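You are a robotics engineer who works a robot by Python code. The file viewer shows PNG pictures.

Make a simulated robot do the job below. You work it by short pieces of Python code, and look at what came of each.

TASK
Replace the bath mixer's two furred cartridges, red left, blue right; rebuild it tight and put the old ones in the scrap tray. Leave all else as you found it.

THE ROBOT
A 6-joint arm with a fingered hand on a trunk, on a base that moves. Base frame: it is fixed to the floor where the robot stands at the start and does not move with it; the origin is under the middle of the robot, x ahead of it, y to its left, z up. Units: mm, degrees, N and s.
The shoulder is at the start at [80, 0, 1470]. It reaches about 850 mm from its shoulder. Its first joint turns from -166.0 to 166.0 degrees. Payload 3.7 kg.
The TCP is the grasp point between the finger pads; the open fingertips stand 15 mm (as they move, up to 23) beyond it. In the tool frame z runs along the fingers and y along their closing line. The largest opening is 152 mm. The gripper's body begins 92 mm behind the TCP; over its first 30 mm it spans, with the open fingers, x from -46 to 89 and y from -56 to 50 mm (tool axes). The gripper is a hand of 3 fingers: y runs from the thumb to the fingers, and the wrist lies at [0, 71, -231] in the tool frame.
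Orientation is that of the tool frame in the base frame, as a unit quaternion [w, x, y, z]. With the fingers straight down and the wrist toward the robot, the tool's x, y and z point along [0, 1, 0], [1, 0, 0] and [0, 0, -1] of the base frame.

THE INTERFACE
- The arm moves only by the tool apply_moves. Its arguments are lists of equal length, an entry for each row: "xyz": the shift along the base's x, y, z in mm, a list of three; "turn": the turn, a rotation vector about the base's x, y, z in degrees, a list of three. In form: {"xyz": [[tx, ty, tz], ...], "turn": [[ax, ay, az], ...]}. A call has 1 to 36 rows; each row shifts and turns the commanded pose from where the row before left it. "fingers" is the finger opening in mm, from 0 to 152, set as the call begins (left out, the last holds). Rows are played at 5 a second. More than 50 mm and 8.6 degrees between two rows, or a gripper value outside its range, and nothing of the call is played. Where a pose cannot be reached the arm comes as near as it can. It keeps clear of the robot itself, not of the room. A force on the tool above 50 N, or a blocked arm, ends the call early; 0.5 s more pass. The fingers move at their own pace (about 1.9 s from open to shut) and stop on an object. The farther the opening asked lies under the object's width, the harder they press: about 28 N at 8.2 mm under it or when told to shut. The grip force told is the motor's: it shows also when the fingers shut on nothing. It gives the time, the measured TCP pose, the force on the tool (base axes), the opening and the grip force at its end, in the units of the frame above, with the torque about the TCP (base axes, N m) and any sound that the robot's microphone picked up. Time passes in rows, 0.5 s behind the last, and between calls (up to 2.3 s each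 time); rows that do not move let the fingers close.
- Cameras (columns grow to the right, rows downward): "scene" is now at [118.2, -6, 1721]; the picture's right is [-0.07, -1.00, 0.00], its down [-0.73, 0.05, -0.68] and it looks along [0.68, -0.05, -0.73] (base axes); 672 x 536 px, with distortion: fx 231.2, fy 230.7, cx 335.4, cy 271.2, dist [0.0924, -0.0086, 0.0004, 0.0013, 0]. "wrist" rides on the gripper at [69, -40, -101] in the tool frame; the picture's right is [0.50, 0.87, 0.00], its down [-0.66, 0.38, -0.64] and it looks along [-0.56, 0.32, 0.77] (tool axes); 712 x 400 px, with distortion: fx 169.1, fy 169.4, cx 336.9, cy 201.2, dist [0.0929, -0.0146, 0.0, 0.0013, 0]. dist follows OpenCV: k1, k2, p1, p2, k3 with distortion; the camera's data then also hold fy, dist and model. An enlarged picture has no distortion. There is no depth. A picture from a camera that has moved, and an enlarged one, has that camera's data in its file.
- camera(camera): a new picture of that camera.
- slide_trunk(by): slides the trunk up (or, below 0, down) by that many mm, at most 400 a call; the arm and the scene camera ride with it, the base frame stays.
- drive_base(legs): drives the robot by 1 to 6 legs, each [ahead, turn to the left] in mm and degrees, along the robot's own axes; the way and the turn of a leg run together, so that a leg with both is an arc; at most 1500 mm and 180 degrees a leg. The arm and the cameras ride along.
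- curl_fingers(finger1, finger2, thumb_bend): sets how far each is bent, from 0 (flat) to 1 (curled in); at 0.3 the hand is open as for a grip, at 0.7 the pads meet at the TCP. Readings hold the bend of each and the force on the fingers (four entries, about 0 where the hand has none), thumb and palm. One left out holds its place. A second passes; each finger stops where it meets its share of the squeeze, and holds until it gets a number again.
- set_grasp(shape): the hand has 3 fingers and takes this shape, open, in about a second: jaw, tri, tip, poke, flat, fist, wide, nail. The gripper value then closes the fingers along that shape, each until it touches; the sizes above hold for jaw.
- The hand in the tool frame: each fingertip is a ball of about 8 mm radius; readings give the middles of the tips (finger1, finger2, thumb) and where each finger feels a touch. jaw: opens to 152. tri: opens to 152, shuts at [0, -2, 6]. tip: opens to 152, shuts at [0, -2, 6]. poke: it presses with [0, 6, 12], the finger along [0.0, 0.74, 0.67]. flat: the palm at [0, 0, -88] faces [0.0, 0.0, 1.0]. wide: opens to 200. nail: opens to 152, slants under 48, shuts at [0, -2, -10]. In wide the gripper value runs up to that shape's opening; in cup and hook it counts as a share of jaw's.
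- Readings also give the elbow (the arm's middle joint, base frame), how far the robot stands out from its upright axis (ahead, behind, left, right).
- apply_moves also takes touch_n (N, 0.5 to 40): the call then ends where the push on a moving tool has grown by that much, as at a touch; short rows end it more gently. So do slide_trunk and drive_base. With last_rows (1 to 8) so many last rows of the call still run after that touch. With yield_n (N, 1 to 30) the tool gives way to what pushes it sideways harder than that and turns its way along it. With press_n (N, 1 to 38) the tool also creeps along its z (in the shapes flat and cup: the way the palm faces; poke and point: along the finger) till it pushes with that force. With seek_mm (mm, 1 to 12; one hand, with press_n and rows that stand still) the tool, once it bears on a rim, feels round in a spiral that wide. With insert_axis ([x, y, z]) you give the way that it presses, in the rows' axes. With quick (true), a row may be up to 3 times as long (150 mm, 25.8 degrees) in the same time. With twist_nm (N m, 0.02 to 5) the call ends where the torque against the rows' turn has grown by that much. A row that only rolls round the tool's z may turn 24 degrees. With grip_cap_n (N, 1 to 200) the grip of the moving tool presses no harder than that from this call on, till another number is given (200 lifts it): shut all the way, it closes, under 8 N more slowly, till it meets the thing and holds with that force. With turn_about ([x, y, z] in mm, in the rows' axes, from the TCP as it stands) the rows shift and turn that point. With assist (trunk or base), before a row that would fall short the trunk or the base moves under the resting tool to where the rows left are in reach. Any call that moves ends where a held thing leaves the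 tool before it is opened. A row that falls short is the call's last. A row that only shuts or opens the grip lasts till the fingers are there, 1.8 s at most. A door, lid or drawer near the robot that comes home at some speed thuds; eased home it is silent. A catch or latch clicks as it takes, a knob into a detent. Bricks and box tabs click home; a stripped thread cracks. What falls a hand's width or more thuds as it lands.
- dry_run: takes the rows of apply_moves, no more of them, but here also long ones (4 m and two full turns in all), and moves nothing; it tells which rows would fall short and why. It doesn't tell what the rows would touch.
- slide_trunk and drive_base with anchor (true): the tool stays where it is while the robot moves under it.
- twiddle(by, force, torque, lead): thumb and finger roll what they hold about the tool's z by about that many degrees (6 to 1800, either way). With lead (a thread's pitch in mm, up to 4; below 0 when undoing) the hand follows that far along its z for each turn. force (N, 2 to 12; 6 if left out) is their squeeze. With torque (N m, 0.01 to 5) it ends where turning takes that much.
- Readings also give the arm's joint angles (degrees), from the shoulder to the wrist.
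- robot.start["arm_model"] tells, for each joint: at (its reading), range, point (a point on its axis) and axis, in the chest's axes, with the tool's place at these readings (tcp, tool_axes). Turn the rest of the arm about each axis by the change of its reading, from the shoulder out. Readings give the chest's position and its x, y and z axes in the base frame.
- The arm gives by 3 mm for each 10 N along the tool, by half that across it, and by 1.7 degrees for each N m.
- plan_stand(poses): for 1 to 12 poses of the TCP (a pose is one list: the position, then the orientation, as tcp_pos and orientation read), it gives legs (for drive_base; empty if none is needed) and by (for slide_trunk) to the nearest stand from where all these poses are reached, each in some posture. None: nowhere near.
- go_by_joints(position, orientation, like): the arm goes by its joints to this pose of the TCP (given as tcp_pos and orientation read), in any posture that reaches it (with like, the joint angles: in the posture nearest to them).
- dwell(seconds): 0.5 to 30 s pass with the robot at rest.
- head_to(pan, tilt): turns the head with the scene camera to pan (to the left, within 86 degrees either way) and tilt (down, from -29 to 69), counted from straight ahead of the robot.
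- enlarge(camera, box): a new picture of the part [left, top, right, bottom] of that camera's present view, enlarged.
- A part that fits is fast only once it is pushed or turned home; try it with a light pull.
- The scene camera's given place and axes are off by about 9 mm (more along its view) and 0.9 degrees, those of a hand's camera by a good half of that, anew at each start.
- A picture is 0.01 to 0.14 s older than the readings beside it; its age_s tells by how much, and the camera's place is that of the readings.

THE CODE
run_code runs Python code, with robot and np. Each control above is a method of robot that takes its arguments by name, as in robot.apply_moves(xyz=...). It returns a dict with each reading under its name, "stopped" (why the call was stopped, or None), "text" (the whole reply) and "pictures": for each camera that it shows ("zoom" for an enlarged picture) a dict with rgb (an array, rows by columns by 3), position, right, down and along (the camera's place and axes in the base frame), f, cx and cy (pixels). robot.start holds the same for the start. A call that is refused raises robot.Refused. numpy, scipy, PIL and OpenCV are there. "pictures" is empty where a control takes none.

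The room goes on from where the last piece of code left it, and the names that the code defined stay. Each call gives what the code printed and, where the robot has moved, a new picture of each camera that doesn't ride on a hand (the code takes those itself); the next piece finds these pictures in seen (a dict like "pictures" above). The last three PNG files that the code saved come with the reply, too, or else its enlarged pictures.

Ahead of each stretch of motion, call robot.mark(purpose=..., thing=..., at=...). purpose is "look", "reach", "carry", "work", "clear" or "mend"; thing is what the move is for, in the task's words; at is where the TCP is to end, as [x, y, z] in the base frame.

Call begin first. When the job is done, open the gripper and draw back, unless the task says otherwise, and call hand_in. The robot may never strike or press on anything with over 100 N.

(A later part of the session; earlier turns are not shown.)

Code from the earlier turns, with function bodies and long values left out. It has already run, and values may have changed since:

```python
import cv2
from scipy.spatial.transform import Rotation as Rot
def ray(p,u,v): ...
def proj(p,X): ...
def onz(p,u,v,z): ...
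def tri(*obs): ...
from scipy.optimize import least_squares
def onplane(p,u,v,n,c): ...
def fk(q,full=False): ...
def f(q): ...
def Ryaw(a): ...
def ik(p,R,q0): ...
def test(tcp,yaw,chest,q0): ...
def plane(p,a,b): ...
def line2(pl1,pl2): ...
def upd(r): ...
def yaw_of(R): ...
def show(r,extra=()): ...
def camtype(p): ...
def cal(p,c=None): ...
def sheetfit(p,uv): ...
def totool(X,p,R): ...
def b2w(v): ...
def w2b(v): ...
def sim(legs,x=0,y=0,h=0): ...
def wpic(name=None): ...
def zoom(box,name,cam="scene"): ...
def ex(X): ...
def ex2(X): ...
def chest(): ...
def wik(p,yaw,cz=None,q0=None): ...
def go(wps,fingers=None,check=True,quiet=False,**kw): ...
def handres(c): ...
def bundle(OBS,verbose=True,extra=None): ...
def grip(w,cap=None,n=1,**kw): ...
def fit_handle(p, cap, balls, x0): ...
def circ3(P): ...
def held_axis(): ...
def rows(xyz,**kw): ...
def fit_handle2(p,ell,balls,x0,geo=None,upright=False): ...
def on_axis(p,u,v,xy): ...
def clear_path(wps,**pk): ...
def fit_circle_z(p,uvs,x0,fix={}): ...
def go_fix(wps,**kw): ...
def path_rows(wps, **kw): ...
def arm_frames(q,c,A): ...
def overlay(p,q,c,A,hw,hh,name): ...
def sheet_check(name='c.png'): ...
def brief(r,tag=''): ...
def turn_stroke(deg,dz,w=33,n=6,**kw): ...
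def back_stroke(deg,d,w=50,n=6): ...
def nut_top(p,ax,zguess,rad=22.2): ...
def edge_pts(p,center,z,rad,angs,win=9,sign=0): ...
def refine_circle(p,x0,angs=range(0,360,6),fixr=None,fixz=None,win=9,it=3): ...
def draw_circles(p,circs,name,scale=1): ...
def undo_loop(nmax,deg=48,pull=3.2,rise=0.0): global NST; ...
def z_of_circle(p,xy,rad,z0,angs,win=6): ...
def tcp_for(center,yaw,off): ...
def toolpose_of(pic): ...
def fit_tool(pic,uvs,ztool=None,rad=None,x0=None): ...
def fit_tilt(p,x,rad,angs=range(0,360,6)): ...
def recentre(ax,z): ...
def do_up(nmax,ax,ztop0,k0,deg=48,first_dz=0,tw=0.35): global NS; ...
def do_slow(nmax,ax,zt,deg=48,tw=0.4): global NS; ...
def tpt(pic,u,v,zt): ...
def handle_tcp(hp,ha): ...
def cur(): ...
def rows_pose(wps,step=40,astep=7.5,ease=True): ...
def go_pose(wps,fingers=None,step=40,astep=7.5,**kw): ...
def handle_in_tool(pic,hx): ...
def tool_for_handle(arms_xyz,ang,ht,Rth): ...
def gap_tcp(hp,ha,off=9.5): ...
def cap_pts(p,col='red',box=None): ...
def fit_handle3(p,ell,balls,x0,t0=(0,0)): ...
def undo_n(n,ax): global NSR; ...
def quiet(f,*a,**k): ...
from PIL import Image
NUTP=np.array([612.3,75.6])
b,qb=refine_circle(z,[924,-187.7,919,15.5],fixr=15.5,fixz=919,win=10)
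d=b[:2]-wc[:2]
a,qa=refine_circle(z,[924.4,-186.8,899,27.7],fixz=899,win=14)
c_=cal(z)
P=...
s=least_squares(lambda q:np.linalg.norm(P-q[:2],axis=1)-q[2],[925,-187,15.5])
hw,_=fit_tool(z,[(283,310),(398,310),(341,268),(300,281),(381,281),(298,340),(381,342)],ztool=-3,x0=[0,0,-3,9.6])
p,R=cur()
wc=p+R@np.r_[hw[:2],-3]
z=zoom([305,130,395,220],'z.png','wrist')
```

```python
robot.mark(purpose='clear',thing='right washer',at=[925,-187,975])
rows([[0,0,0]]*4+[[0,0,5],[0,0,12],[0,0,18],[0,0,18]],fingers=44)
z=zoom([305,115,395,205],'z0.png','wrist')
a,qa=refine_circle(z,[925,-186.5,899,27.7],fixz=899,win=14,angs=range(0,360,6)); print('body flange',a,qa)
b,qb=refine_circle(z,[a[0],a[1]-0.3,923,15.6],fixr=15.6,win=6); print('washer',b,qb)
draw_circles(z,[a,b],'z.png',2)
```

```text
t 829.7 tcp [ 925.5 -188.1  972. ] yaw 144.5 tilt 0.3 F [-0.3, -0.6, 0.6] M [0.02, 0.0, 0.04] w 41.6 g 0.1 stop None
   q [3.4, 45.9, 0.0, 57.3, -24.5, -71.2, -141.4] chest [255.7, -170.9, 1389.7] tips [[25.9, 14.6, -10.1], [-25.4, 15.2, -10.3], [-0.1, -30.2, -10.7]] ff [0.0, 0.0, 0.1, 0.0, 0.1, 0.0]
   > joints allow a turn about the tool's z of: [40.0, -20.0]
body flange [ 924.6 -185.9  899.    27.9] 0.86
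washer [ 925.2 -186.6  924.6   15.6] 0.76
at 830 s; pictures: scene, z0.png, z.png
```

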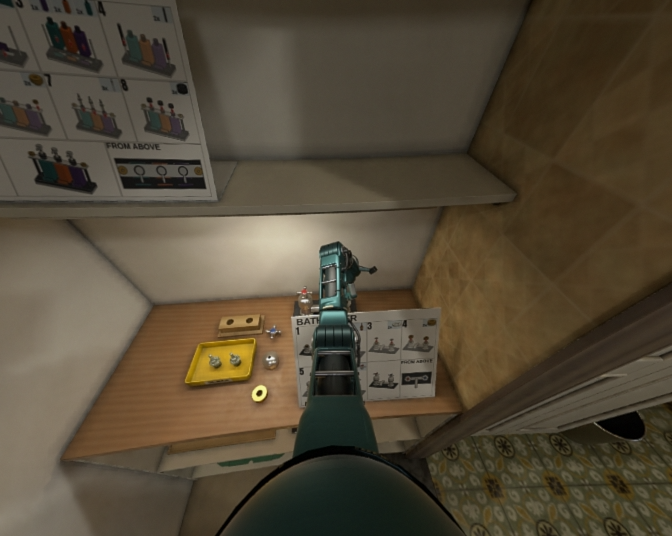

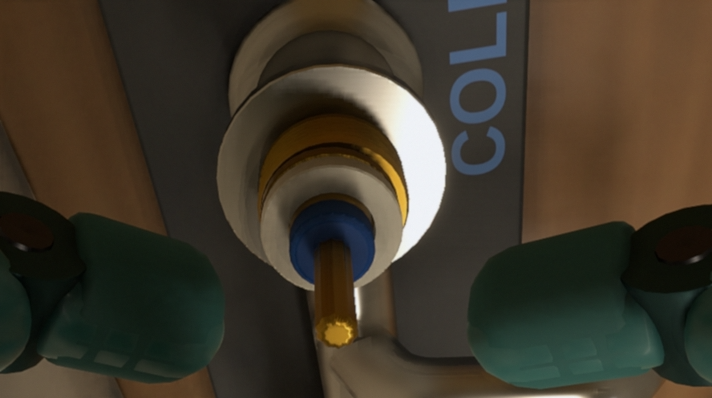

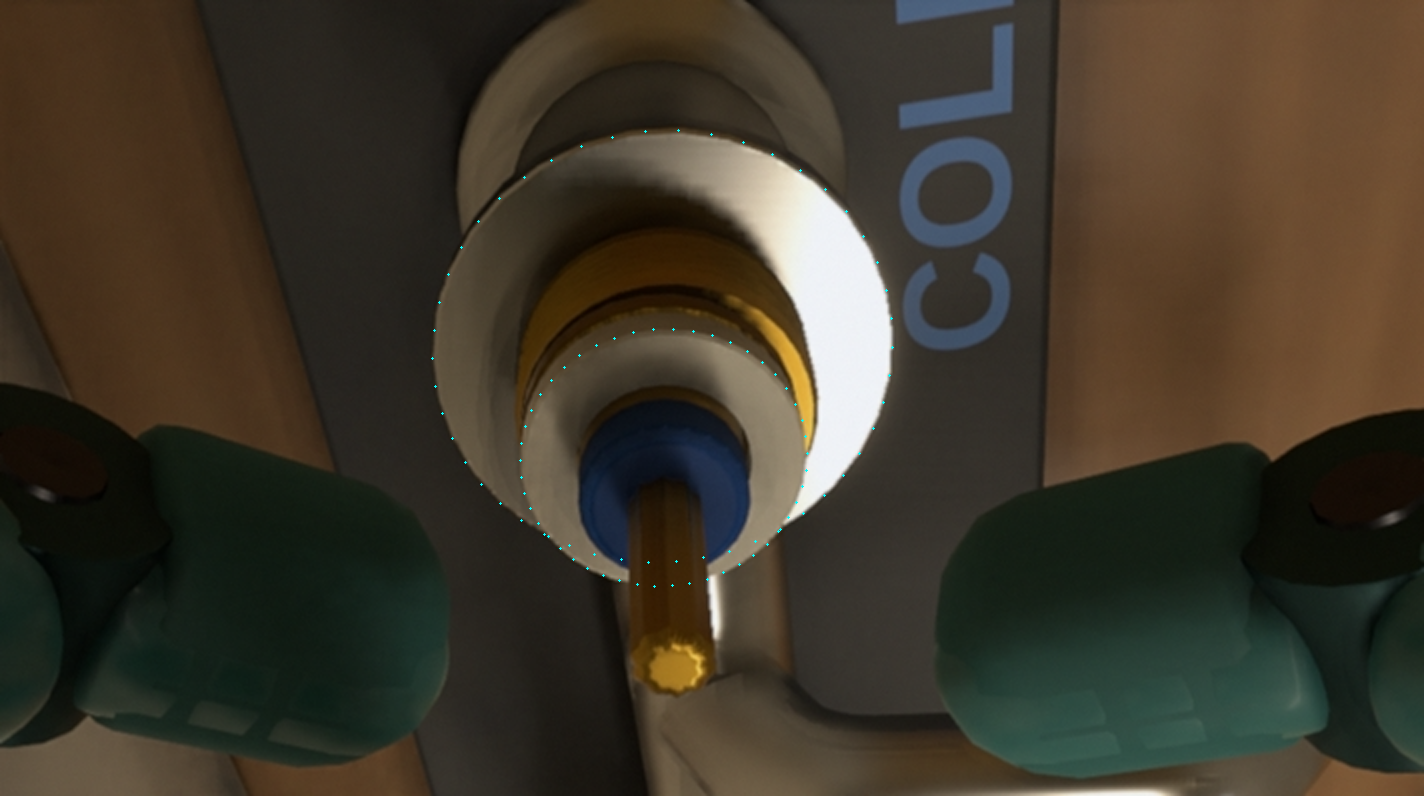

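```python
robot.mark(purpose='reach',thing='right nut',at=[612.3,75.6,847.5])
wps=[(b2w([893,-250,1000]),146),(b2w([865,-165,1010]),152),(b2w([815,-20,1000]),167),(b2w([690,15,955]),183)]
clear_path(wps)
go(wps)
show(robot.set_grasp(shape='tip'))
go([(np.r_[NUTP+[8,1],910],193),(np.r_[NUTP,878],195)],fingers=58,step=16)
z=zoom([290,120,400,230],'z0.png','wrist')
n,qn=refine_circle(z,[612.3,75.6,848,9.7],fixz=848,win=14); print(n,qn)
draw_circles(z,[n],'z.png',2)
print(held_axis())
```

```text
max ik err 0.0 min clearance 78.0 83.0 q end [ -35.9   16.7    0.   106.2  -23.4  -89.5 -148.8]
t 832.7 tcp [685.   84.3 954.6] yaw -177.2 tilt 0.2 F [-0.9, -0.3, -1.1] M [-0.01, 0.02, 0.0] w 41.6 g 0.1 stop None
   q [-35.9, 16.6, 0.0, 106.3, -23.3, -89.7, -148.6] chest [255.8, -171.0, 1389.7] tips [[25.9, 14.6, -10.1], [-25.4, 15.2, -10.3], [-0.1, -30.2, -10.7]] ff [0.0, 0.1, 0.0, 0.1, 0.0, 0.0]
   > joints allow a turn about the tool's z of: [50.0, -20.0]
t 833.6 tcp [685.4  84.4 954.6] yaw -177.2 tilt 0.4 F [0.3, 0.4, 0.8] M [0.0, -0.01, 0.0] w 145.1 g 0.0 stop None
   q [-35.8, 16.7, 0.0, 106.2, -23.2, -89.8, -148.7] chest [255.8, -170.8, 1389.7] tips [[73.4, 42.1, 7.2], [-72.4, 41.8, 6.3], [-0.4, -82.2, 7.7]] ff [0.0, 0.0, 0.0, 0.0, 0.0, 0.0]
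t 835.9 tcp [613.6  75.3 879.1] yaw -165.1 tilt 0.1 F [0.5, -0.5, 0.3] M [-0.01, 0.0, -0.01] w 57.8 g 0.0 stop None
   q [-41.6, 2.0, 0.0, 108.9, -20.5, -76.4, -149.6] chest [255.9, -170.8, 1389.7] tips [[30.2, 17.0, 5.8], [-28.8, 17.9, 5.3], [0.4, -37.4, 5.8]] ff [0.0, 0.0, 0.1, 0.0, 0.1, 0.0]
   > joints allow a turn about the tool's z of: [70.0, -20.0]
[614.9  73.9 848.    9. ] 0.77
(array([615.7,  75.4, 873.5]), array([ 0.4, -2. ]), np.float64(35.360650760658274))
at 836 s; pictures: scene, z0.png, z.png
```

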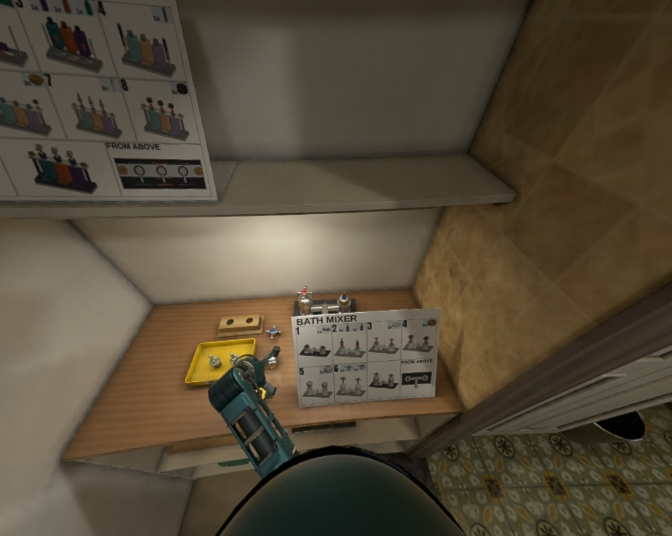

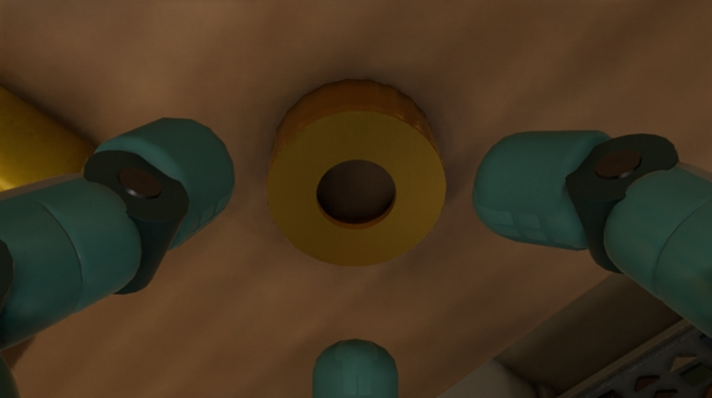

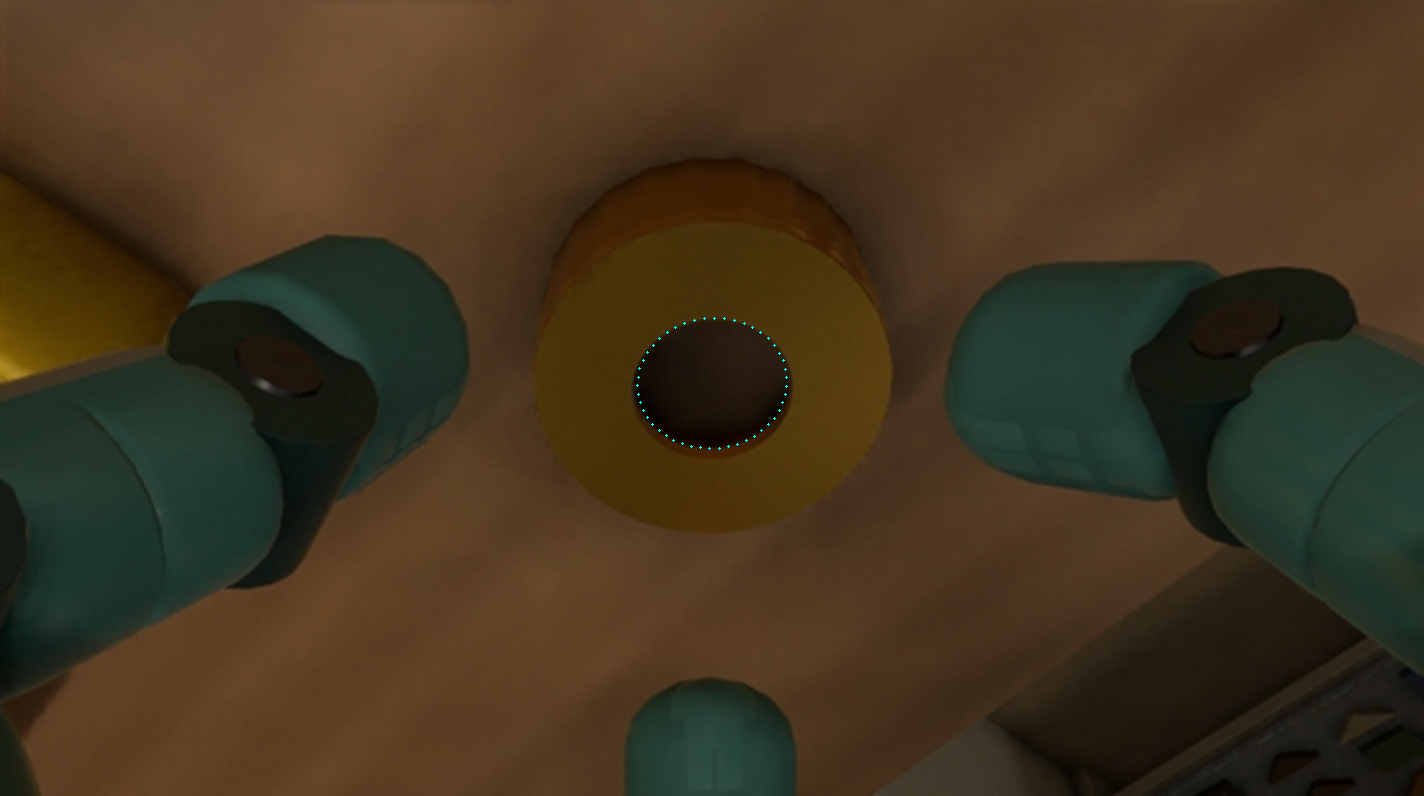

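```python
c_=cal(z)
pts=np.array([(533,372),(560,290),(630,238),(713,222),(800,241),(866,295),(892,372),(865,462),(790,518),(713,532),(630,515),(560,460)])/2
for zz in (843,845,847):
    P=np.array([onz(c_,u,v,zz)[:2] for u,v in pts])
    s=least_squares(lambda q:np.linalg.norm(P-q[:2],axis=1)-q[2],[612,75,21]); print(zz,s.x,np.abs(s.fun).max().round(2))
pts=np.array([(713,157),(640,175),(790,177),(580,215),(845,220)])/2
P=np.array([onz(c_,u,v,829.5)[:2] for u,v in pts])
s=least_squares(lambda q:np.linalg.norm(P-q[:2],axis=1)-22,[612,75]); print(s.x,s.fun)
```

```text
843 [611.9  76.3  22.4] 0.58
845 [612.8  75.5  22.1] 0.58
847 [613.7  74.7  21.8] 0.57
[613.7  74.8] [ 0.2 -0.2 -0.1  0.1  0. ]
at 836 s; pictures: none, as the robot has not moved
```

```python
T=tcp_for([613,75.3],195,[0,-1.6]); print(T)
go([(np.r_[T,865],195),(np.r_[T,847.5],195)],step=10,touch_n=4)
print(held_axis())
grip(34,cap=28,n=3)
print(held_axis())
robot.mark(purpose='carry',thing='right nut',at=[925,-187,934])
rows([[0,0,5],[0,0,12],[0,0,18]])
z=zoom([290,120,400,230],'z.png','wrist')
print(held_axis())
```

```text
[611.5  74.9]
t 837.6 tcp [609.1  75.  848.5] yaw -165.1 tilt 0.3 F [0.3, 0.2, -0.5] M [-0.02, 0.01, -0.01] w 58.1 g 0.1 stop None
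   q [-41.8, 0.7, 0.0, 103.3, -21.4, -70.1, -146.8] chest [255.8, -170.8, 1389.7] tips [[32.3, 18.8, 7.0], [-32.2, 17.9, 6.7], [-0.1, -36.9, 6.2]] ff [0.0, 0.0, 0.1, 0.0, 0.1, 0.0]
   > joints allow a turn about the tool's z of: [80.0, -20.0]
(array([609. ,  74.6, 841.9]), array([0.3, 0.1]), np.float64(37.04047392047581))
t 838.8 tcp [609.4  75.4 847.7] yaw -165.1 tilt 0.1 F [0.0, 0.3, -0.4] M [0.0, 0.01, 0.0] w 42.1 g 28.0 stop None
   q [-41.9, 0.6, 0.0, 103.4, -21.4, -70.1, -146.7] chest [255.9, -170.8, 1389.7] tips [[22.9, 13.1, 4.5], [-22.0, 12.9, 4.2], [-0.7, -27.1, 5.0]] ff [23.2, 22.7, 0.0, 0.0, 23.9, 0.0]
   > mean force: [-0.05, -0.03, -0.12]
   > touch: [[17.7, 11.1, 5.2], [-18.4, 10.3, 4.9], [0.6, -21.6, 5.8]]
   > joints allow a turn about the tool's z of: [80.0, -20.0]
(array([610.3,  75.1, 843.1]), array([ 0.5, -0.8]), np.float64(26.344061351796903))
t 839.9 tcp [609.6  74.4 881.3] yaw -164.6 tilt 0.2 F [-0.2, -0.4, -0.5] M [0.04, -0.01, 0.02] w 42.1 g 27.7 stop None
   q [-41.8, 1.5, 0.0, 109.9, -20.3, -76.6, -149.9] chest [256.0, -170.7, 1389.7] tips [[22.9, 13.1, 4.5], [-22.0, 12.9, 4.2], [-0.7, -27.1, 5.0]] ff [23.2, 22.7, 0.1, 0.0, 23.9, 0.1]
   > touch: [[17.7, 10.5, 4.8], [-18.4, 10.2, 5.2], [0.2, -22.3, 4.7]]
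   > joints allow a turn about the tool's z of: [70.0, -20.0]
(array([610.5,  74.1, 876.7]), array([ 0.5, -0.8]), np.float64(26.344061351796903))
at 840 s; pictures: scene, z.png
```

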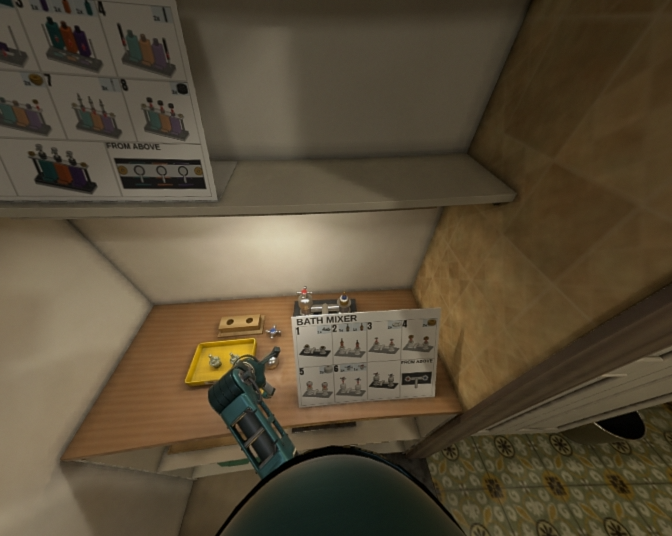

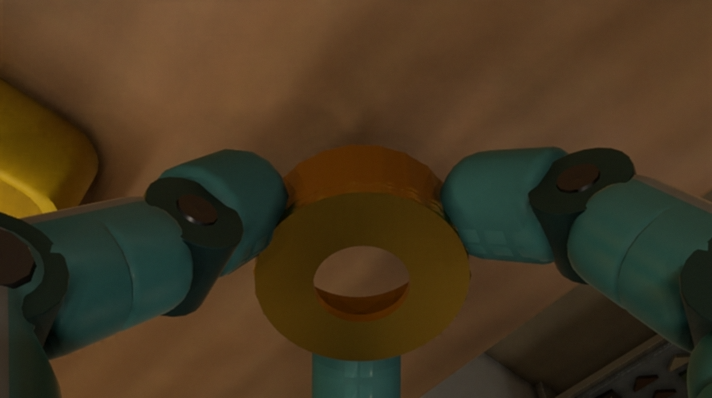

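```python
zz=zoom([315,150,385,220],'z.png','wrist')
def toolpts(pic,P):
    p,R=toolpose_of(pic); return proj(cal(pic),p+np.array(P)@R.T)
def ring(cx,cy,cz,r,tx=0,ty=0,n=48):
    t=np.linspace(0,2*np.pi,n,endpoint=False); P=np.stack([r*np.cos(t),r*np.sin(t),0*t],1)
    return P@Rot.from_rotvec(np.radians([tx,ty,0])).as_matrix().T+[cx,cy,cz]
im=cv2.resize(zz['rgb'],None,fx=2,fy=2,interpolation=cv2.INTER_CUBIC)
im=np.clip(im.astype(float)*1.8,0,255).astype(np.uint8)
for P in (ring(0.5,-0.8,2.5,22.1),ring(0.5,-0.8,2.5,9.7),ring(0.5,-0.8,18,22.1)):
    for u,v in toolpts(zz,P): cv2.circle(im,(int(2*u+.5),int(2*v+.5)),1,(0,255,255),-1)
Image.fromarray(im).save('z.png')
```

```text
at 840 s; pictures: z.png
```

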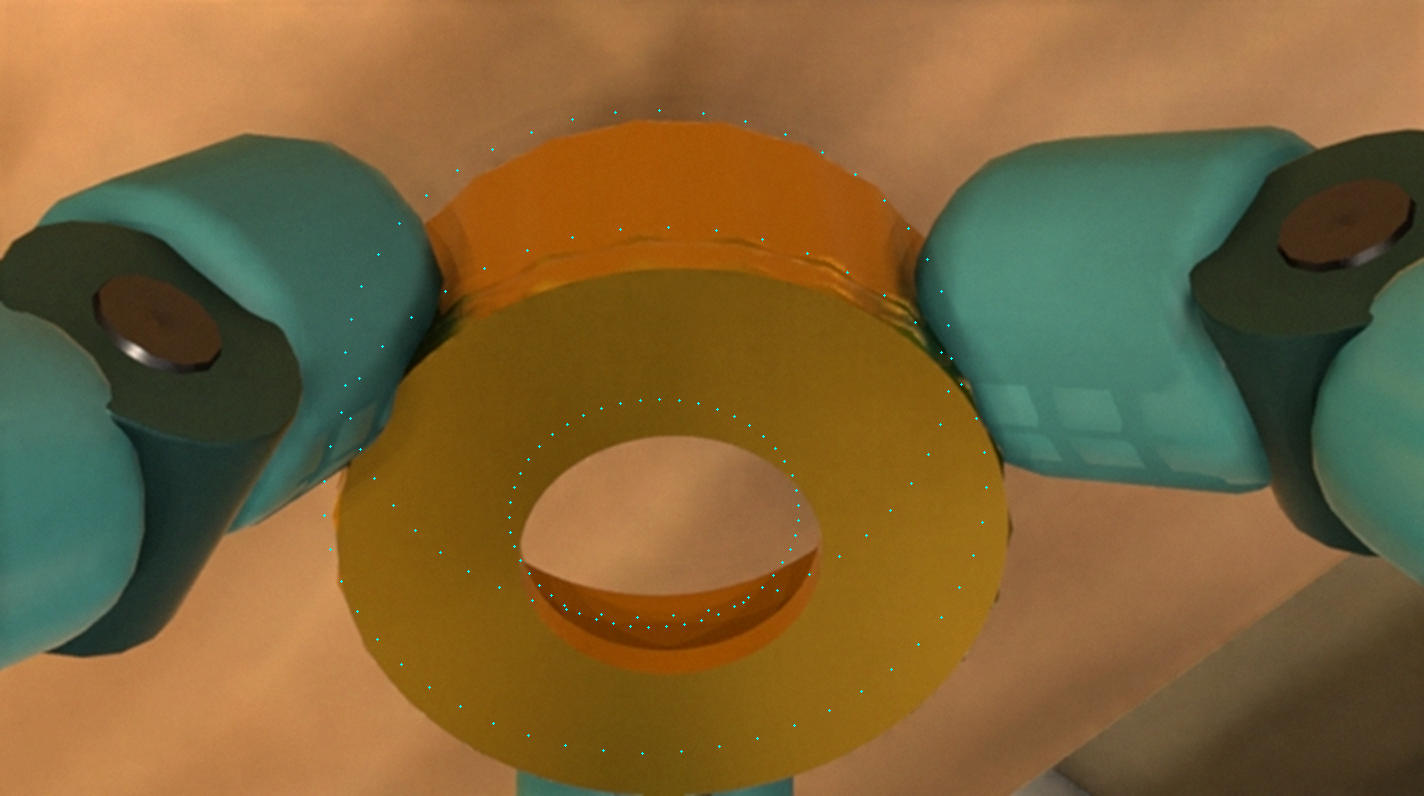

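```python
top=np.array([(337,540),(350,470),(410,375),(480,318),(570,282),(680,268),(790,283),(880,325),(950,385),(1000,462),(1008,540),(985,630),(920,712),(820,772),(520,772),(420,712),(360,632)])/2
hole=np.array([(520,555),(540,495),(600,450),(675,435),(750,452),(803,495),(821,550),(800,615),(740,660),(668,674),(595,660),(540,615)])/2
bot=np.array([(427,222),(478,177),(555,142),(640,121),(740,124),(810,150),(875,186),(925,236)])/2
from scipy.spatial import cKDTree
def dist(pic,P,uv):
    Q=toolpts(pic,P); return cKDTree(Q).query(uv)[0]
def nutres(q,pic,top,hole,bot,R0=21.8):
    cx,cy,cz,tx,ty,rh,h=q
    n=Rot.from_rotvec(np.radians([tx,ty,0])).as_matrix()[:,2]; b=np.array([cx,cy,cz])+h*n
    return np.r_[dist(pic,ring(cx,cy,cz,R0,tx,ty,4000),top),dist(pic,ring(cx,cy,cz,rh,tx,ty,2000),hole),dist(pic,ring(*b,R0,tx,ty,4000),bot)]
for R0 in (21.3,21.8,22.3):
    s=least_squares(nutres,[0,0,-1,0.5,0.5,9.7,18],args=(zz,top,hole,bot,R0),diff_step=1e-2,x_scale=1); print(R0,s.x.round(2),np.abs(s.fun).mean().round(2))
```

```text
21.3 [ 2.3 -0.9 -4.  -1.9 -0.4  9.7 19.6] 0.64
21.8 [ 0.9  0.1 -1.9 -1.8 -0.3  9.9 19.9] 0.63
22.3 [-0.6  1.1  0.3 -1.7 -0.2 10.1 20.2] 0.63
at 840 s; pictures: none, as the robot has not moved
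```

```python
AX=np.array([925.0,-187.0])
wps=[(b2w([700,12,955]),185),(b2w([815,-20,1005]),172),(b2w([865,-165,1015]),165),(b2w([895,-262,1002]),163),(np.r_[AX,988],164)]
clear_path(wps)
go(wps)
z=zoom([300,115,400,215],'z.png','wrist')
a,qa=refine_circle(z,[925,-186.5,899,27.7],fixz=899,win=12,angs=range(0,360,6)); print('body flange',a,qa)
print(held_axis())
```

```text
max ik err 0.0 min clearance 82.0 87.0 q end [   5.6   44.     0.    64.6  -10.6  -70.  -164.3]
t 843.4 tcp [ 926.1 -185.9  989.9] yaw 163.9 tilt 0.2 F [0.3, 0.2, -0.5] M [0.02, -0.02, -0.02] w 42.0 g 27.4 stop None
   q [5.5, 44.4, 0.0, 64.3, -10.7, -70.2, -164.2] chest [256.1, -170.8, 1389.7] tips [[22.9, 13.1, 4.5], [-22.0, 12.9, 4.2], [-0.7, -27.1, 5.0]] ff [23.0, 22.8, 0.0, 0.1, 23.8, 0.1]
   > touch: [[17.9, 10.6, 4.9], [-17.3, 10.0, 5.2], [0.3, -21.5, 5.1]]
   > joints allow a turn about the tool's z of: [60.0, 0.0]
body flange [ 923.9 -185.2  899.    27.8] 0.9
(array([ 926.7, -186.6,  985.3]), array([ 0.5, -0.8]), np.float64(26.344061351796903))
at 843 s; pictures: scene, z.png
```

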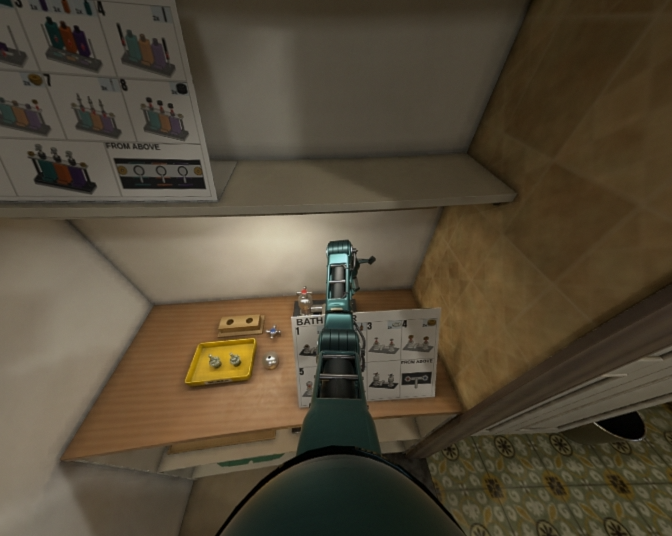

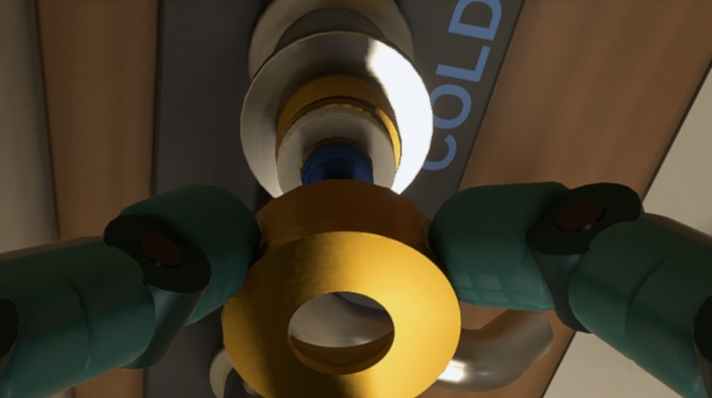

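```python
wps=[((924.4,-186.5,975),165),((924.4,-186.5,948),168.8)]
clear_path(wps)
go(wps,step=8,touch_n=3.5)
z=zoom([300,125,400,225],'z.png','wrist')
a,qa=refine_circle(z,[925,-186.5,899,27.7],fixz=899,win=12,angs=range(0,360,6)); print('body flange',a,qa)
print(held_axis())
```

```text
max ik err 0.0 min clearance 62.0 79.0 q end [   6.2   42.4    0.    59.    -7.4  -62.1 -168.7]
t 845.7 tcp [ 926.3 -187.1  948. ] yaw 168.8 tilt 0.2 F [-0.2, -0.5, -1.4] M [-0.01, 0.0, -0.01] w 42.3 g 28.6 stop None
   q [6.3, 42.3, 0.0, 58.9, -7.4, -61.9, -168.7] chest [256.0, -170.9, 1389.7] tips [[22.9, 13.1, 4.5], [-22.0, 12.9, 4.2], [-0.3, -26.3, 3.6]] ff [24.1, 23.5, 0.1, 0.0, 26.4, 0.0]
   > touch: [[18.3, 11.5, 5.3], [-18.0, 9.7, 4.7], [0.4, -22.1, 3.7]]
   > joints allow a turn about the tool's z of: [60.0, 0.0]
body flange [ 925.6 -186.9  899.    27.8] 0.72
(array([ 926.4, -187.6,  943.9]), array([ 0.5, -0.2]), np.float64(26.066647369826754))
at 846 s; pictures: scene, z.png
```

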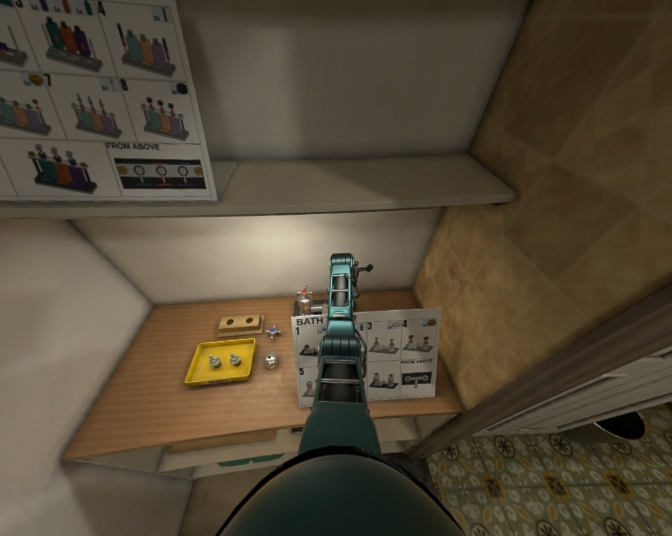

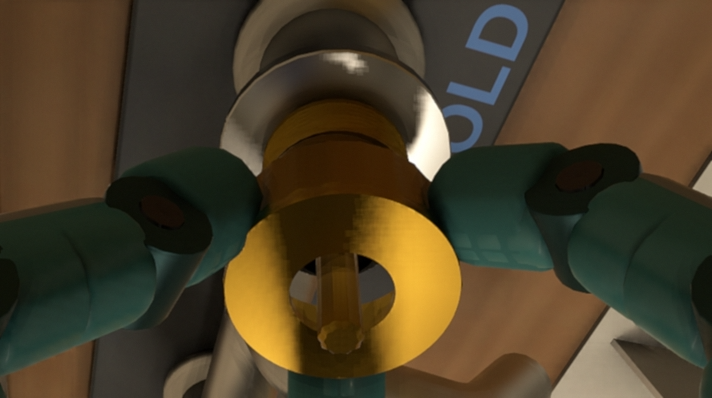

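```python
st=onz(cal(z),341,337,960); print('stem top',st)
hw,_=fit_tool(z,[(289,294),(396,294),(342,254),(305,265),(380,265),(303,321),(383,320)],ztool=-1.5,x0=[0,0,-1.5,9.7]); print(hw,_)
p,R=cur(); wc=p+R@np.r_[hw[:2],-1.5]; print(wc)
d=np.clip((a[:2]+st[:2])/2-wc[:2],-1.2,1.2); print(d)
r=rows([[d[0]*.5,d[1]*.5,-2],[d[0]*.5,d[1]*.5,-2.5]]+[[0,0,-2.5]]*6,touch_n=3.5)
z=zoom([300,125,400,225],'z.png','wrist')
print(held_axis())
```

```text
stem top [ 926.2 -186.4  960. ]
[ 0.4  0.5 -1.5  9.9] [ 0.1  0.1 -0.2  0.2 -0.1 -0.2  0.1 -0. ]
[ 925.7 -187.4  949.5]
[0.2 0.8]
t 847.9 tcp [ 925.8 -187.4  932.9] yaw 168.8 tilt 0.1 F [0.7, -2.4, 0.4] M [0.01, -0.01, -0.01] w 42.3 g 27.7 stop stopped in row 8: the force on the tool changed by as much as was asked; the commanded pose now lies on the row's line, as far along as the tool got
   q [6.2, 42.2, 0.0, 56.0, -7.7, -58.8, -168.2] chest [255.6, -171.5, 1389.7] tips [[22.9, 13.1, 4.5], [-22.0, 12.9, 4.2], [-0.1, -26.5, 4.1]] ff [25.5, 23.7, 0.0, 0.0, 27.0, 0.0]
   > touch: [[18.7, 11.3, 5.9], [-18.4, 9.7, 4.8], [0.5, -22.1, 4.4]]
   > joints allow a turn about the tool's z of: [50.0, 0.0]
   > stopped in row 8: the force on the tool changed by as much as was asked; the commanded pose now lies on the row's line, as far along as the tool got
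(array([ 926.1, -188. ,  928.6]), array([ 0.5, -0.4]), np.float64(26.132357007390137))
at 848 s; pictures: scene, z.png
```

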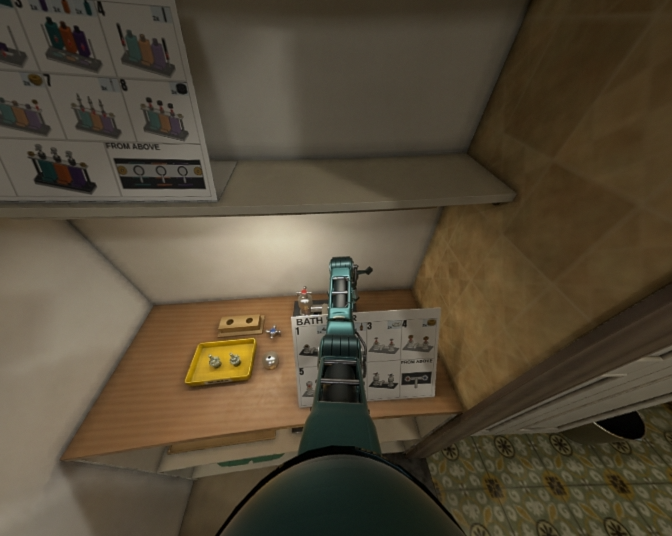

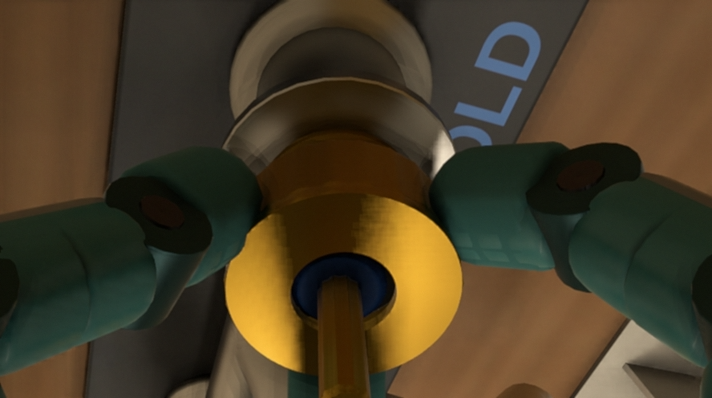

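```python
robot.mark(purpose='work',thing='right nut',at=[925,-187.4,922.5])
AXN=np.array([925.3,-187.5])
r=turn_stroke(-47.5,-1.5,twist_nm=0.6); NS=1
z=zoom([300,125,400,225],'z0.png','wrist')
print(r['stopped'])
```

```text
turn t 849.8 [ 926.2 -187.3  932.6] yaw 121.4 F [1.6, -2.7, 0.9] Mz 0.05 w 42.6 g 28.4 ax [ 926.  -187.9  928.3] c [ 0.5 -0.4]
None
at 850 s; pictures: scene, z0.png
```

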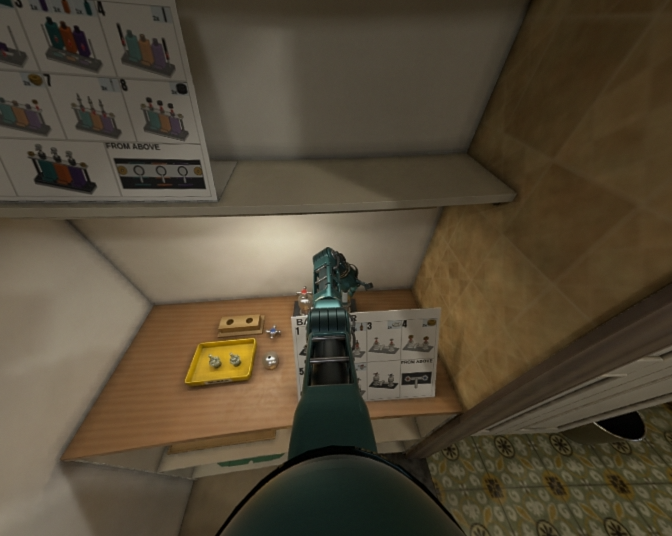

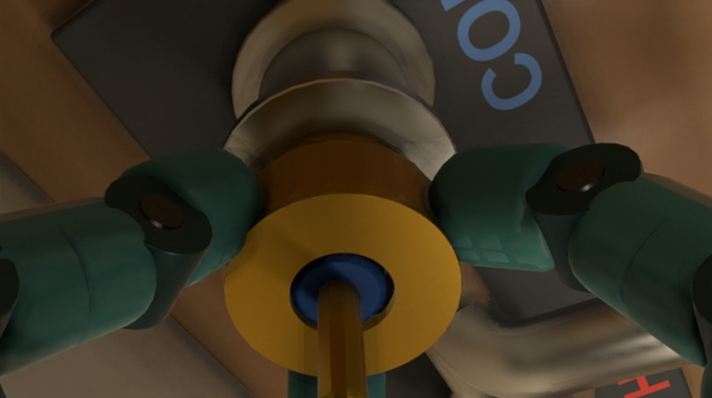

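```python
for i in range(2):
    p=cur()[0]; d=np.r_[AXN-p[:2],931.3-p[2]]; d=np.where(np.abs(d)>0.8,0.5*d,0*d)
    back_stroke(47.5,d)
    r=turn_stroke(-47.5,-0.6,twist_nm=0.5); NS+=1
    if r['stopped']: break
z=zoom([300,125,400,225],'z0.png','wrist')
r=rows([[0,0,1.2]]*4,touch_n=5)
z=zoom([300,125,400,225],'z.png','wrist')
```

```text
back t 852.4 [ 924.4 -185.8  931.2] yaw 168.7 F [1.0, -0.7, -0.1] Mz 0.02 w 49.4 g 0.1 ax [ 924.9 -186.6  926.2] c [ 0.6 -0.6]
turn t 854.3 [ 924.6 -184.6  928.2] yaw 121.0 F [0.5, 3.2, 0.1] Mz 0.02 w 43.5 g 27.6 ax [ 925.1 -187.7  923.4] c [ 1.2 -2.9]
back t 856.7 [ 924.9 -186.3  931.9] yaw 169.0 F [0.1, 0.5, 0.1] Mz -0.01 w 47.7 g 0.0 ax [ 926.8 -188.1  927.1] c [ 1.4 -2.2]
turn t 858.6 [ 924.9 -186.8  930.2] yaw 121.3 F [3.4, 1.5, 1.3] Mz 0.03 w 41.0 g 27.0 ax [ 925.2 -187.7  925.2] c [ 0.3 -0.9]
t 859.8 tcp [ 924.8 -186.7  930.3] yaw 121.1 tilt 0.4 F [3.9, 0.4, 0.1] M [0.04, 0.0, 0.07] w 41.0 g 26.9 stop stopped in row 4: the force on the tool changed by as much as was asked; the commanded pose now lies on the row's line, as far along as the tool got
   q [1.3, 52.2, 0.0, 35.3, -37.3, -70.5, -109.7] chest [258.8, -169.8, 1389.9] tips [[22.9, 12.9, 5.1], [-22.3, 12.9, 5.4], [-0.5, -27.4, 4.5]] ff [22.4, 24.3, 0.1, 0.0, 25.9, 0.1]
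   > touch: [[17.4, 10.8, 5.0], [-17.8, 9.4, 4.8], [0.0, -22.1, 4.5]]
   > joints allow a turn about the tool's z of: [10.0, -50.0]
   > stopped in row 4: the force on the tool changed by as much as was asked; the commanded pose now lies on the row's line, as far along as the tool got
at 860 s; pictures: scene, z0.png, z.png
```

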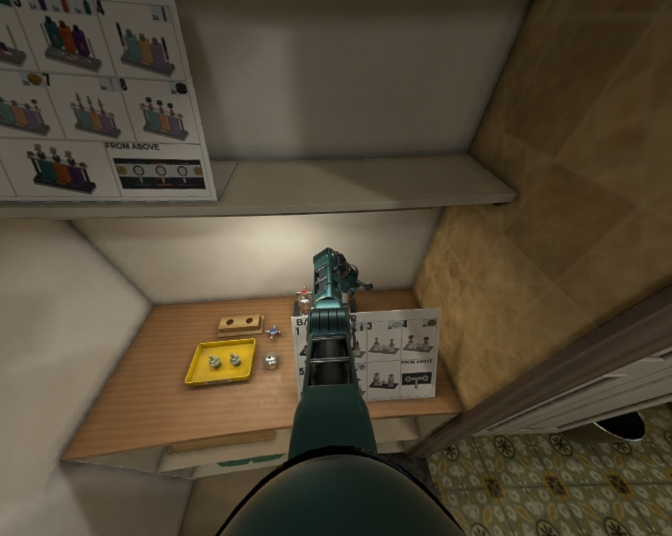

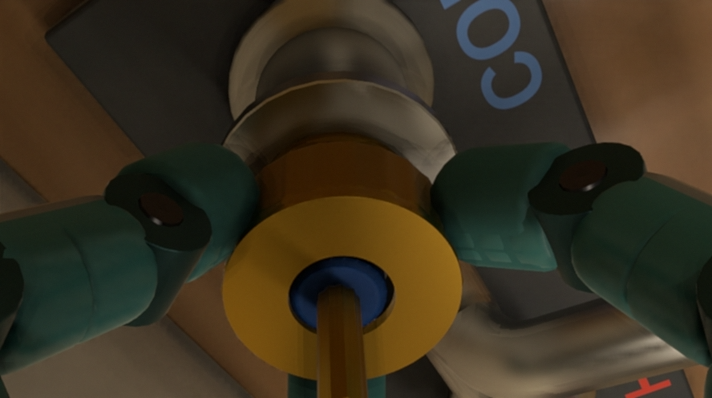

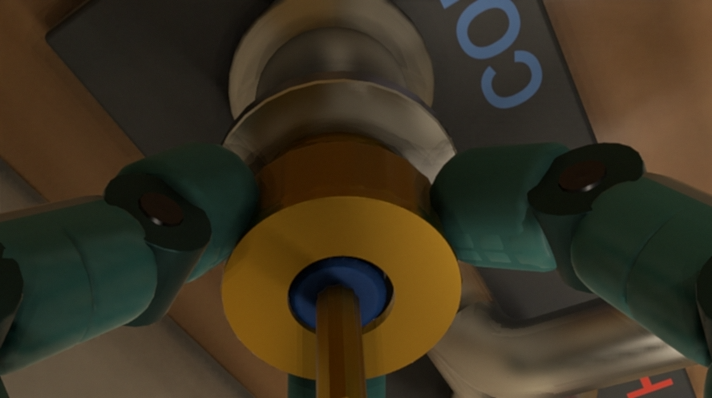

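```python
print(NS)
r=quiet(do_up,12,np.array([925.0,-187.2]),932.8,3,deg=47.7)
z=zoom([300,125,400,225],'z.png','wrist')
print(NS)
```

```text
3
turn t 864.9 [ 924.5 -187.   930.3] yaw 121.1 F [1.7, 1.2, -0.4] Mz 0.03 w 41.1 g 27.9 ax [ 925.7 -187.8  925.1] c [-0.6 -1.3]
turn t 869.8 [ 925.9 -187.   930.1] yaw 121.2 F [3.7, 1.1, -0.2] Mz 0.05 w 40.3 g 25.6 ax [ 925.7 -187.7  924.8] c [ 0.5 -0.5]
turn t 875.3 [ 924.1 -188.   929.5] yaw 121.3 F [1.9, 0.9, 0.3] Mz 0.03 w 40.5 g 25.5 ax [ 924.4 -188.3  923.8] c [-0.1 -0.4]
turn t 880.4 [ 925.7 -187.5  928.7] yaw 121.2 F [4.2, 0.3, 0.2] Mz 0.07 w 39.3 g 22.0 ax [ 926.4 -188.4  923. ] c [-0.1 -1.1]
turn t 885.7 [ 925.9 -186.8  929.5] yaw 121.2 F [2.9, 1.5, 0.5] Mz 0.02 w 40.2 g 24.6 ax [ 925.7 -187.6  924.7] c [ 0.6 -0.6]
turn t 890.6 [ 924.4 -186.5  925.5] yaw 121.2 F [3.3, 0.9, -0.3] Mz 0.06 w 40.1 g 25.2 ax [ 924.1 -186.4  920.8] c [0.2 0.2]
turn t 895.7 [ 923.9 -185.6  928. ] yaw 121.2 F [-0.2, 1.9, 0.7] Mz 0.02 w 42.1 g 27.7 ax [ 924.8 -186.9  922.7] c [-0.1 -1.6]
turn t 900.1 [ 925.1 -188.5  927.2] yaw 121.2 F [5.0, -0.3, 0.5] Mz 0.05 w 40.8 g 26.8 ax [ 925.2 -188.   922.3] c [-0.3  0.4]
turn t 905.6 [ 925.1 -186.4  926.2] yaw 121.3 F [2.3, 0.0, 0.2] Mz 0.09 w 41.3 g 27.7 ax [ 925.6 -187.   921.4] c [-0.1 -0.7]
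turn t 910.7 [ 925.3 -186.6  925.4] yaw 121.2 F [0.9, 1.8, 0.5] Mz 0.04 w 42.6 g 28.6 ax [ 924.9 -187.9  920.2] c [ 1.  -0.9]
turn t 915.7 [ 924.1 -185.   926.6] yaw 121.2 F [-0.7, 2.5, -0.6] Mz 0.12 w 43.5 g 27.8 ax [ 925.1 -186.7  921.9] c [ 0.1 -2. ]
turn t 920.1 [ 924.1 -187.8  925.9] yaw 121.3 F [-1.4, 4.1, 1.2] Mz 0.02 w 44.1 g 27.9 ax [ 925.4 -188.5  921.2] c [-0.7 -1.3]
15
at 920 s; pictures: scene, z.png
```

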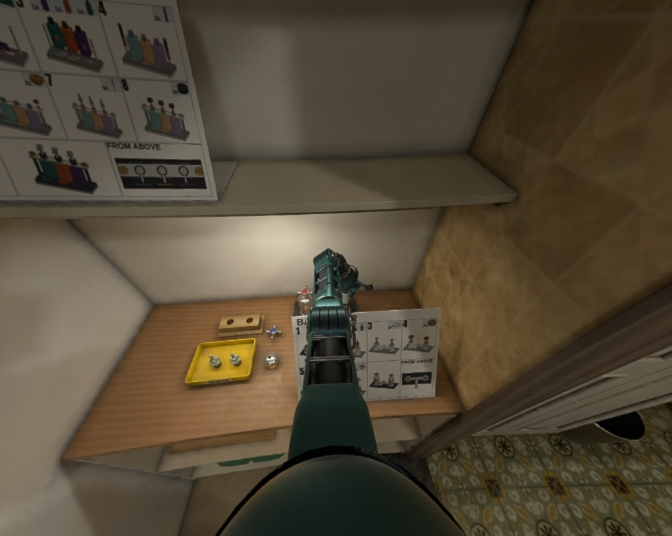

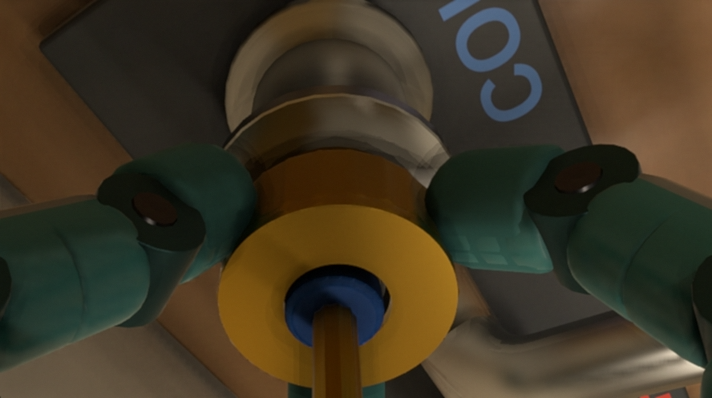

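```python
r=quiet(do_up,12,np.array([925.0,-187.3]),932.8,3,deg=47.7)
z=zoom([300,125,400,225],'z.png','wrist')
print(NS)
```

```text
turn t 924.7 [ 923.4 -187.5  925.4] yaw 121.1 F [0.3, 2.7, -0.4] Mz 0.02 w 40.8 g 26.3 ax [ 925.  -187.   920.3] c [-1.6 -0.4]
turn t 929.9 [ 925.4 -187.9  924.4] yaw 121.4 F [-1.3, -1.1, 0.2] Mz 0.07 w 39.6 g 14.9 ax [ 926.1 -187.2  918.8] c [-1.   0.2]
turn t 935.5 [ 924.9 -187.7  925.6] yaw 121.0 F [2.1, -0.2, -0.5] Mz 0.02 w 39.2 g 20.6 ax [ 924.5 -187.3  920.3] c [0.2 0.6]
turn t 940.0 [ 924.1 -189.1  924.5] yaw 121.1 F [1.3, -0.3, -0.6] Mz 0.02 w 39.3 g 21.2 ax [ 924.3 -188.6  918.9] c [-0.4  0.3]
turn t 944.9 [ 923.4 -187.1  923.1] yaw 121.2 F [2.5, 0.5, -0.2] Mz 0.02 w 39.8 g 24.0 ax [ 923.9 -186.5  917.8] c [-0.7  0.3]
turn t 949.6 [ 926.  -188.8  924.4] yaw 121.0 F [2.3, -2.6, -0.3] Mz 0.03 w 39.0 g 19.6 ax [ 925.9 -188.6  918.2] c [-0.   0.2]
turn t 954.2 [ 926.5 -188.3  924. ] yaw 121.1 F [0.9, -1.6, -0.2] Mz 0.03 w 38.8 g 21.1 ax [ 925.7 -187.8  919. ] c [0.4 0.9]
turn t 958.7 [ 924.9 -187.1  922. ] yaw 121.0 F [-1.1, -2.1, -0.4] Mz 0.07 w 40.3 g 25.2 ax [ 924.9 -187.6  916.6] c [ 0.2 -0.4]
turn t 963.8 [ 925.6 -187.4  925. ] yaw 121.4 F [2.4, -0.6, 0.2] Mz 0.01 w 40.1 g 20.2 ax [ 925.8 -187.4  920. ] c [-0.2 -0.1]
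turn t 968.9 [ 925.8 -187.   923.5] yaw 121.4 F [1.9, -1.8, -0.3] Mz 0.06 w 40.6 g 26.1 ax [ 926.2 -187.9  918.5] c [ 0.1 -0.9]
turn t 973.7 [ 924.8 -186.7  923. ] yaw 121.1 F [1.9, 0.2, 0.0] Mz 0.04 w 39.8 g 16.8 ax [ 925.  -187.7  917.5] c [ 0.3 -0.9]
turn t 978.6 [ 926.  -186.   920.9] yaw 121.3 F [2.9, 0.7, 0.3] Mz 0.04 w 39.4 g 18.5 ax [ 924.7 -186.7  916.3] c [1.5 0.1]
27
at 979 s; pictures: scene, z.png
```

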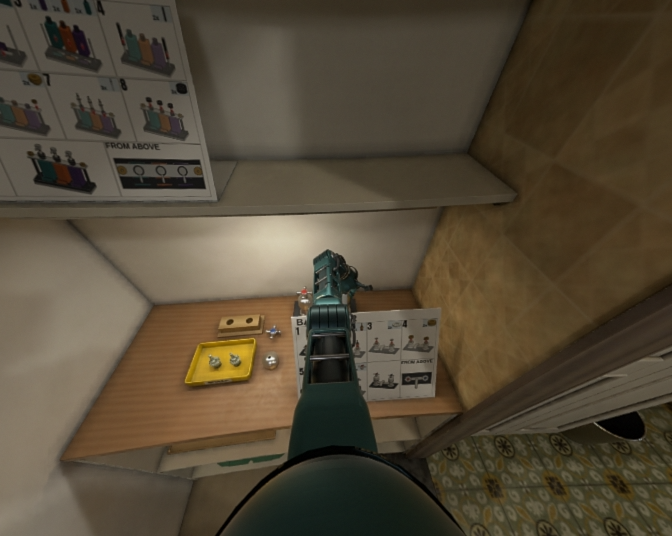

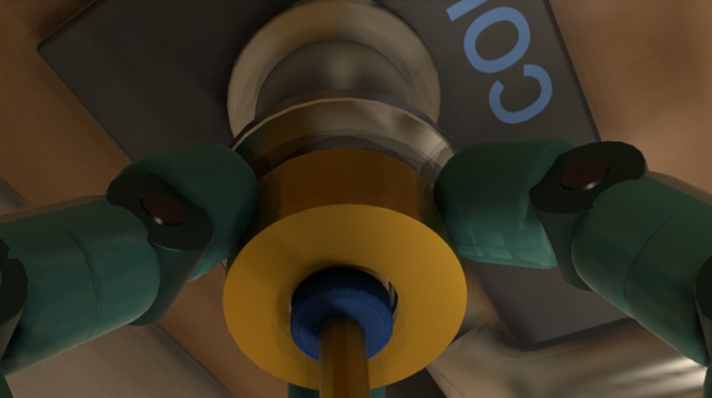

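```python
def do_slow2(nmax,ax,zt,deg=47.7,tw=0.4):
    global NS
    for i in range(nmax):
        p=cur()[0]; d=np.r_[ax-p[:2],zt-p[2]]; d=np.where(np.abs(d)>1.0,0.5*d,0*d)
        back_stroke(deg,d)
        r=turn_stroke(-deg,-0.3,w=31,n=14,twist_nm=tw); NS+=1
        if r['stopped'] or 'heard' in r['text'] or r['moment'][2]>0.2: break
    return r
r=do_slow2(6,np.array([925.0,-187.4]),922.5)
z=zoom([300,125,400,225],'z.png','wrist')
print(NS)
```

```text
back t 981.0 [ 923.4 -186.4  923. ] yaw 169.0 F [0.6, -0.5, -0.5] Mz 0.04 w 49.6 g 0.1 ax [ 924.3 -186.3  916.9] c [-0.3 -0.9]
turn t 985.8 [ 925.3 -186.2  923. ] yaw 121.4 F [0.7, 0.2, -0.5] Mz 0.0 w 38.1 g 16.9 ax [ 925.9 -186.8  917.6] c [-0.2 -0.9]
back t 989.1 [ 924.1 -188.1  922.6] yaw 168.8 F [-0.1, -1.1, -0.3] Mz 0.0 w 50.5 g 0.0 ax [ 925.1 -187.   917.1] c [-1.3 -0.8]
turn t 993.4 [ 924.5 -187.1  921.7] yaw 121.2 F [0.4, 3.7, 0.4] Mz 0.06 w 39.7 g 28.4 ax [ 925.  -188.   916.7] c [ 0.1 -1. ]
back t 996.1 [ 925.5 -186.3  922.9] yaw 169.0 F [0.3, 0.5, -0.1] Mz 0.01 w 51.5 g 0.0 ax [ 925.4 -185.6  916.8] c [-0.7  0.2]
turn t 1000.7 [ 925.4 -187.2  922.4] yaw 121.3 F [-1.2, -0.5, -1.9] Mz 0.03 w 43.8 g 27.6 ax [ 926.  -187.5  918.3] c [-0.4 -0.6]
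back t 1003.7 [ 924.2 -189.   922.8] yaw 168.9 F [0.3, -0.3, -0.3] Mz -0.02 w 49.1 g 0.1 ax [ 924.  -188.9  918.2] c [-0.1  0.2]
turn t 1007.3 [ 924.3 -188.5  922.6] yaw 121.3 F [-0.2, 2.7, -0.3] Mz 0.04 w 39.0 g 28.6 ax [ 925.3 -188.6  916.9] c [-0.9 -0.6]
back t 1009.8 [ 925.3 -188.3  923.9] yaw 169.0 F [-0.4, 0.3, -0.6] Mz 0.0 w 51.2 g 0.0 ax [ 925.5 -187.9  918. ] c [-0.4 -0.1]
turn t 1013.9 [ 924.3 -188.3  922.8] yaw 121.7 F [2.1, -0.4, 1.0] Mz 0.16 w 40.6 g 28.3 ax [ 924.  -188.1  917.7] c [0.1 0.4]
back t 1016.6 [ 924.2 -188.2  923.1] yaw 169.0 F [0.3, 0.5, 0.5] Mz 0.02 w 50.5 g 0.0 ax [ 924.3 -188.5  917.3] c [ 0.3 -0.2]
turn t 1020.2 [ 924.5 -188.4  922.4] yaw 151.8 F [2.5, 0.0, -0.7] Mz 0.21 w 37.4 g 21.6 ax [ 924.5 -187.9  916.4] c [-0.4  0.3] stopped in row 7: the torque grew by the amount asked; the commanded pose is now the measured one
33
at 1020 s; pictures: scene, z.png
```

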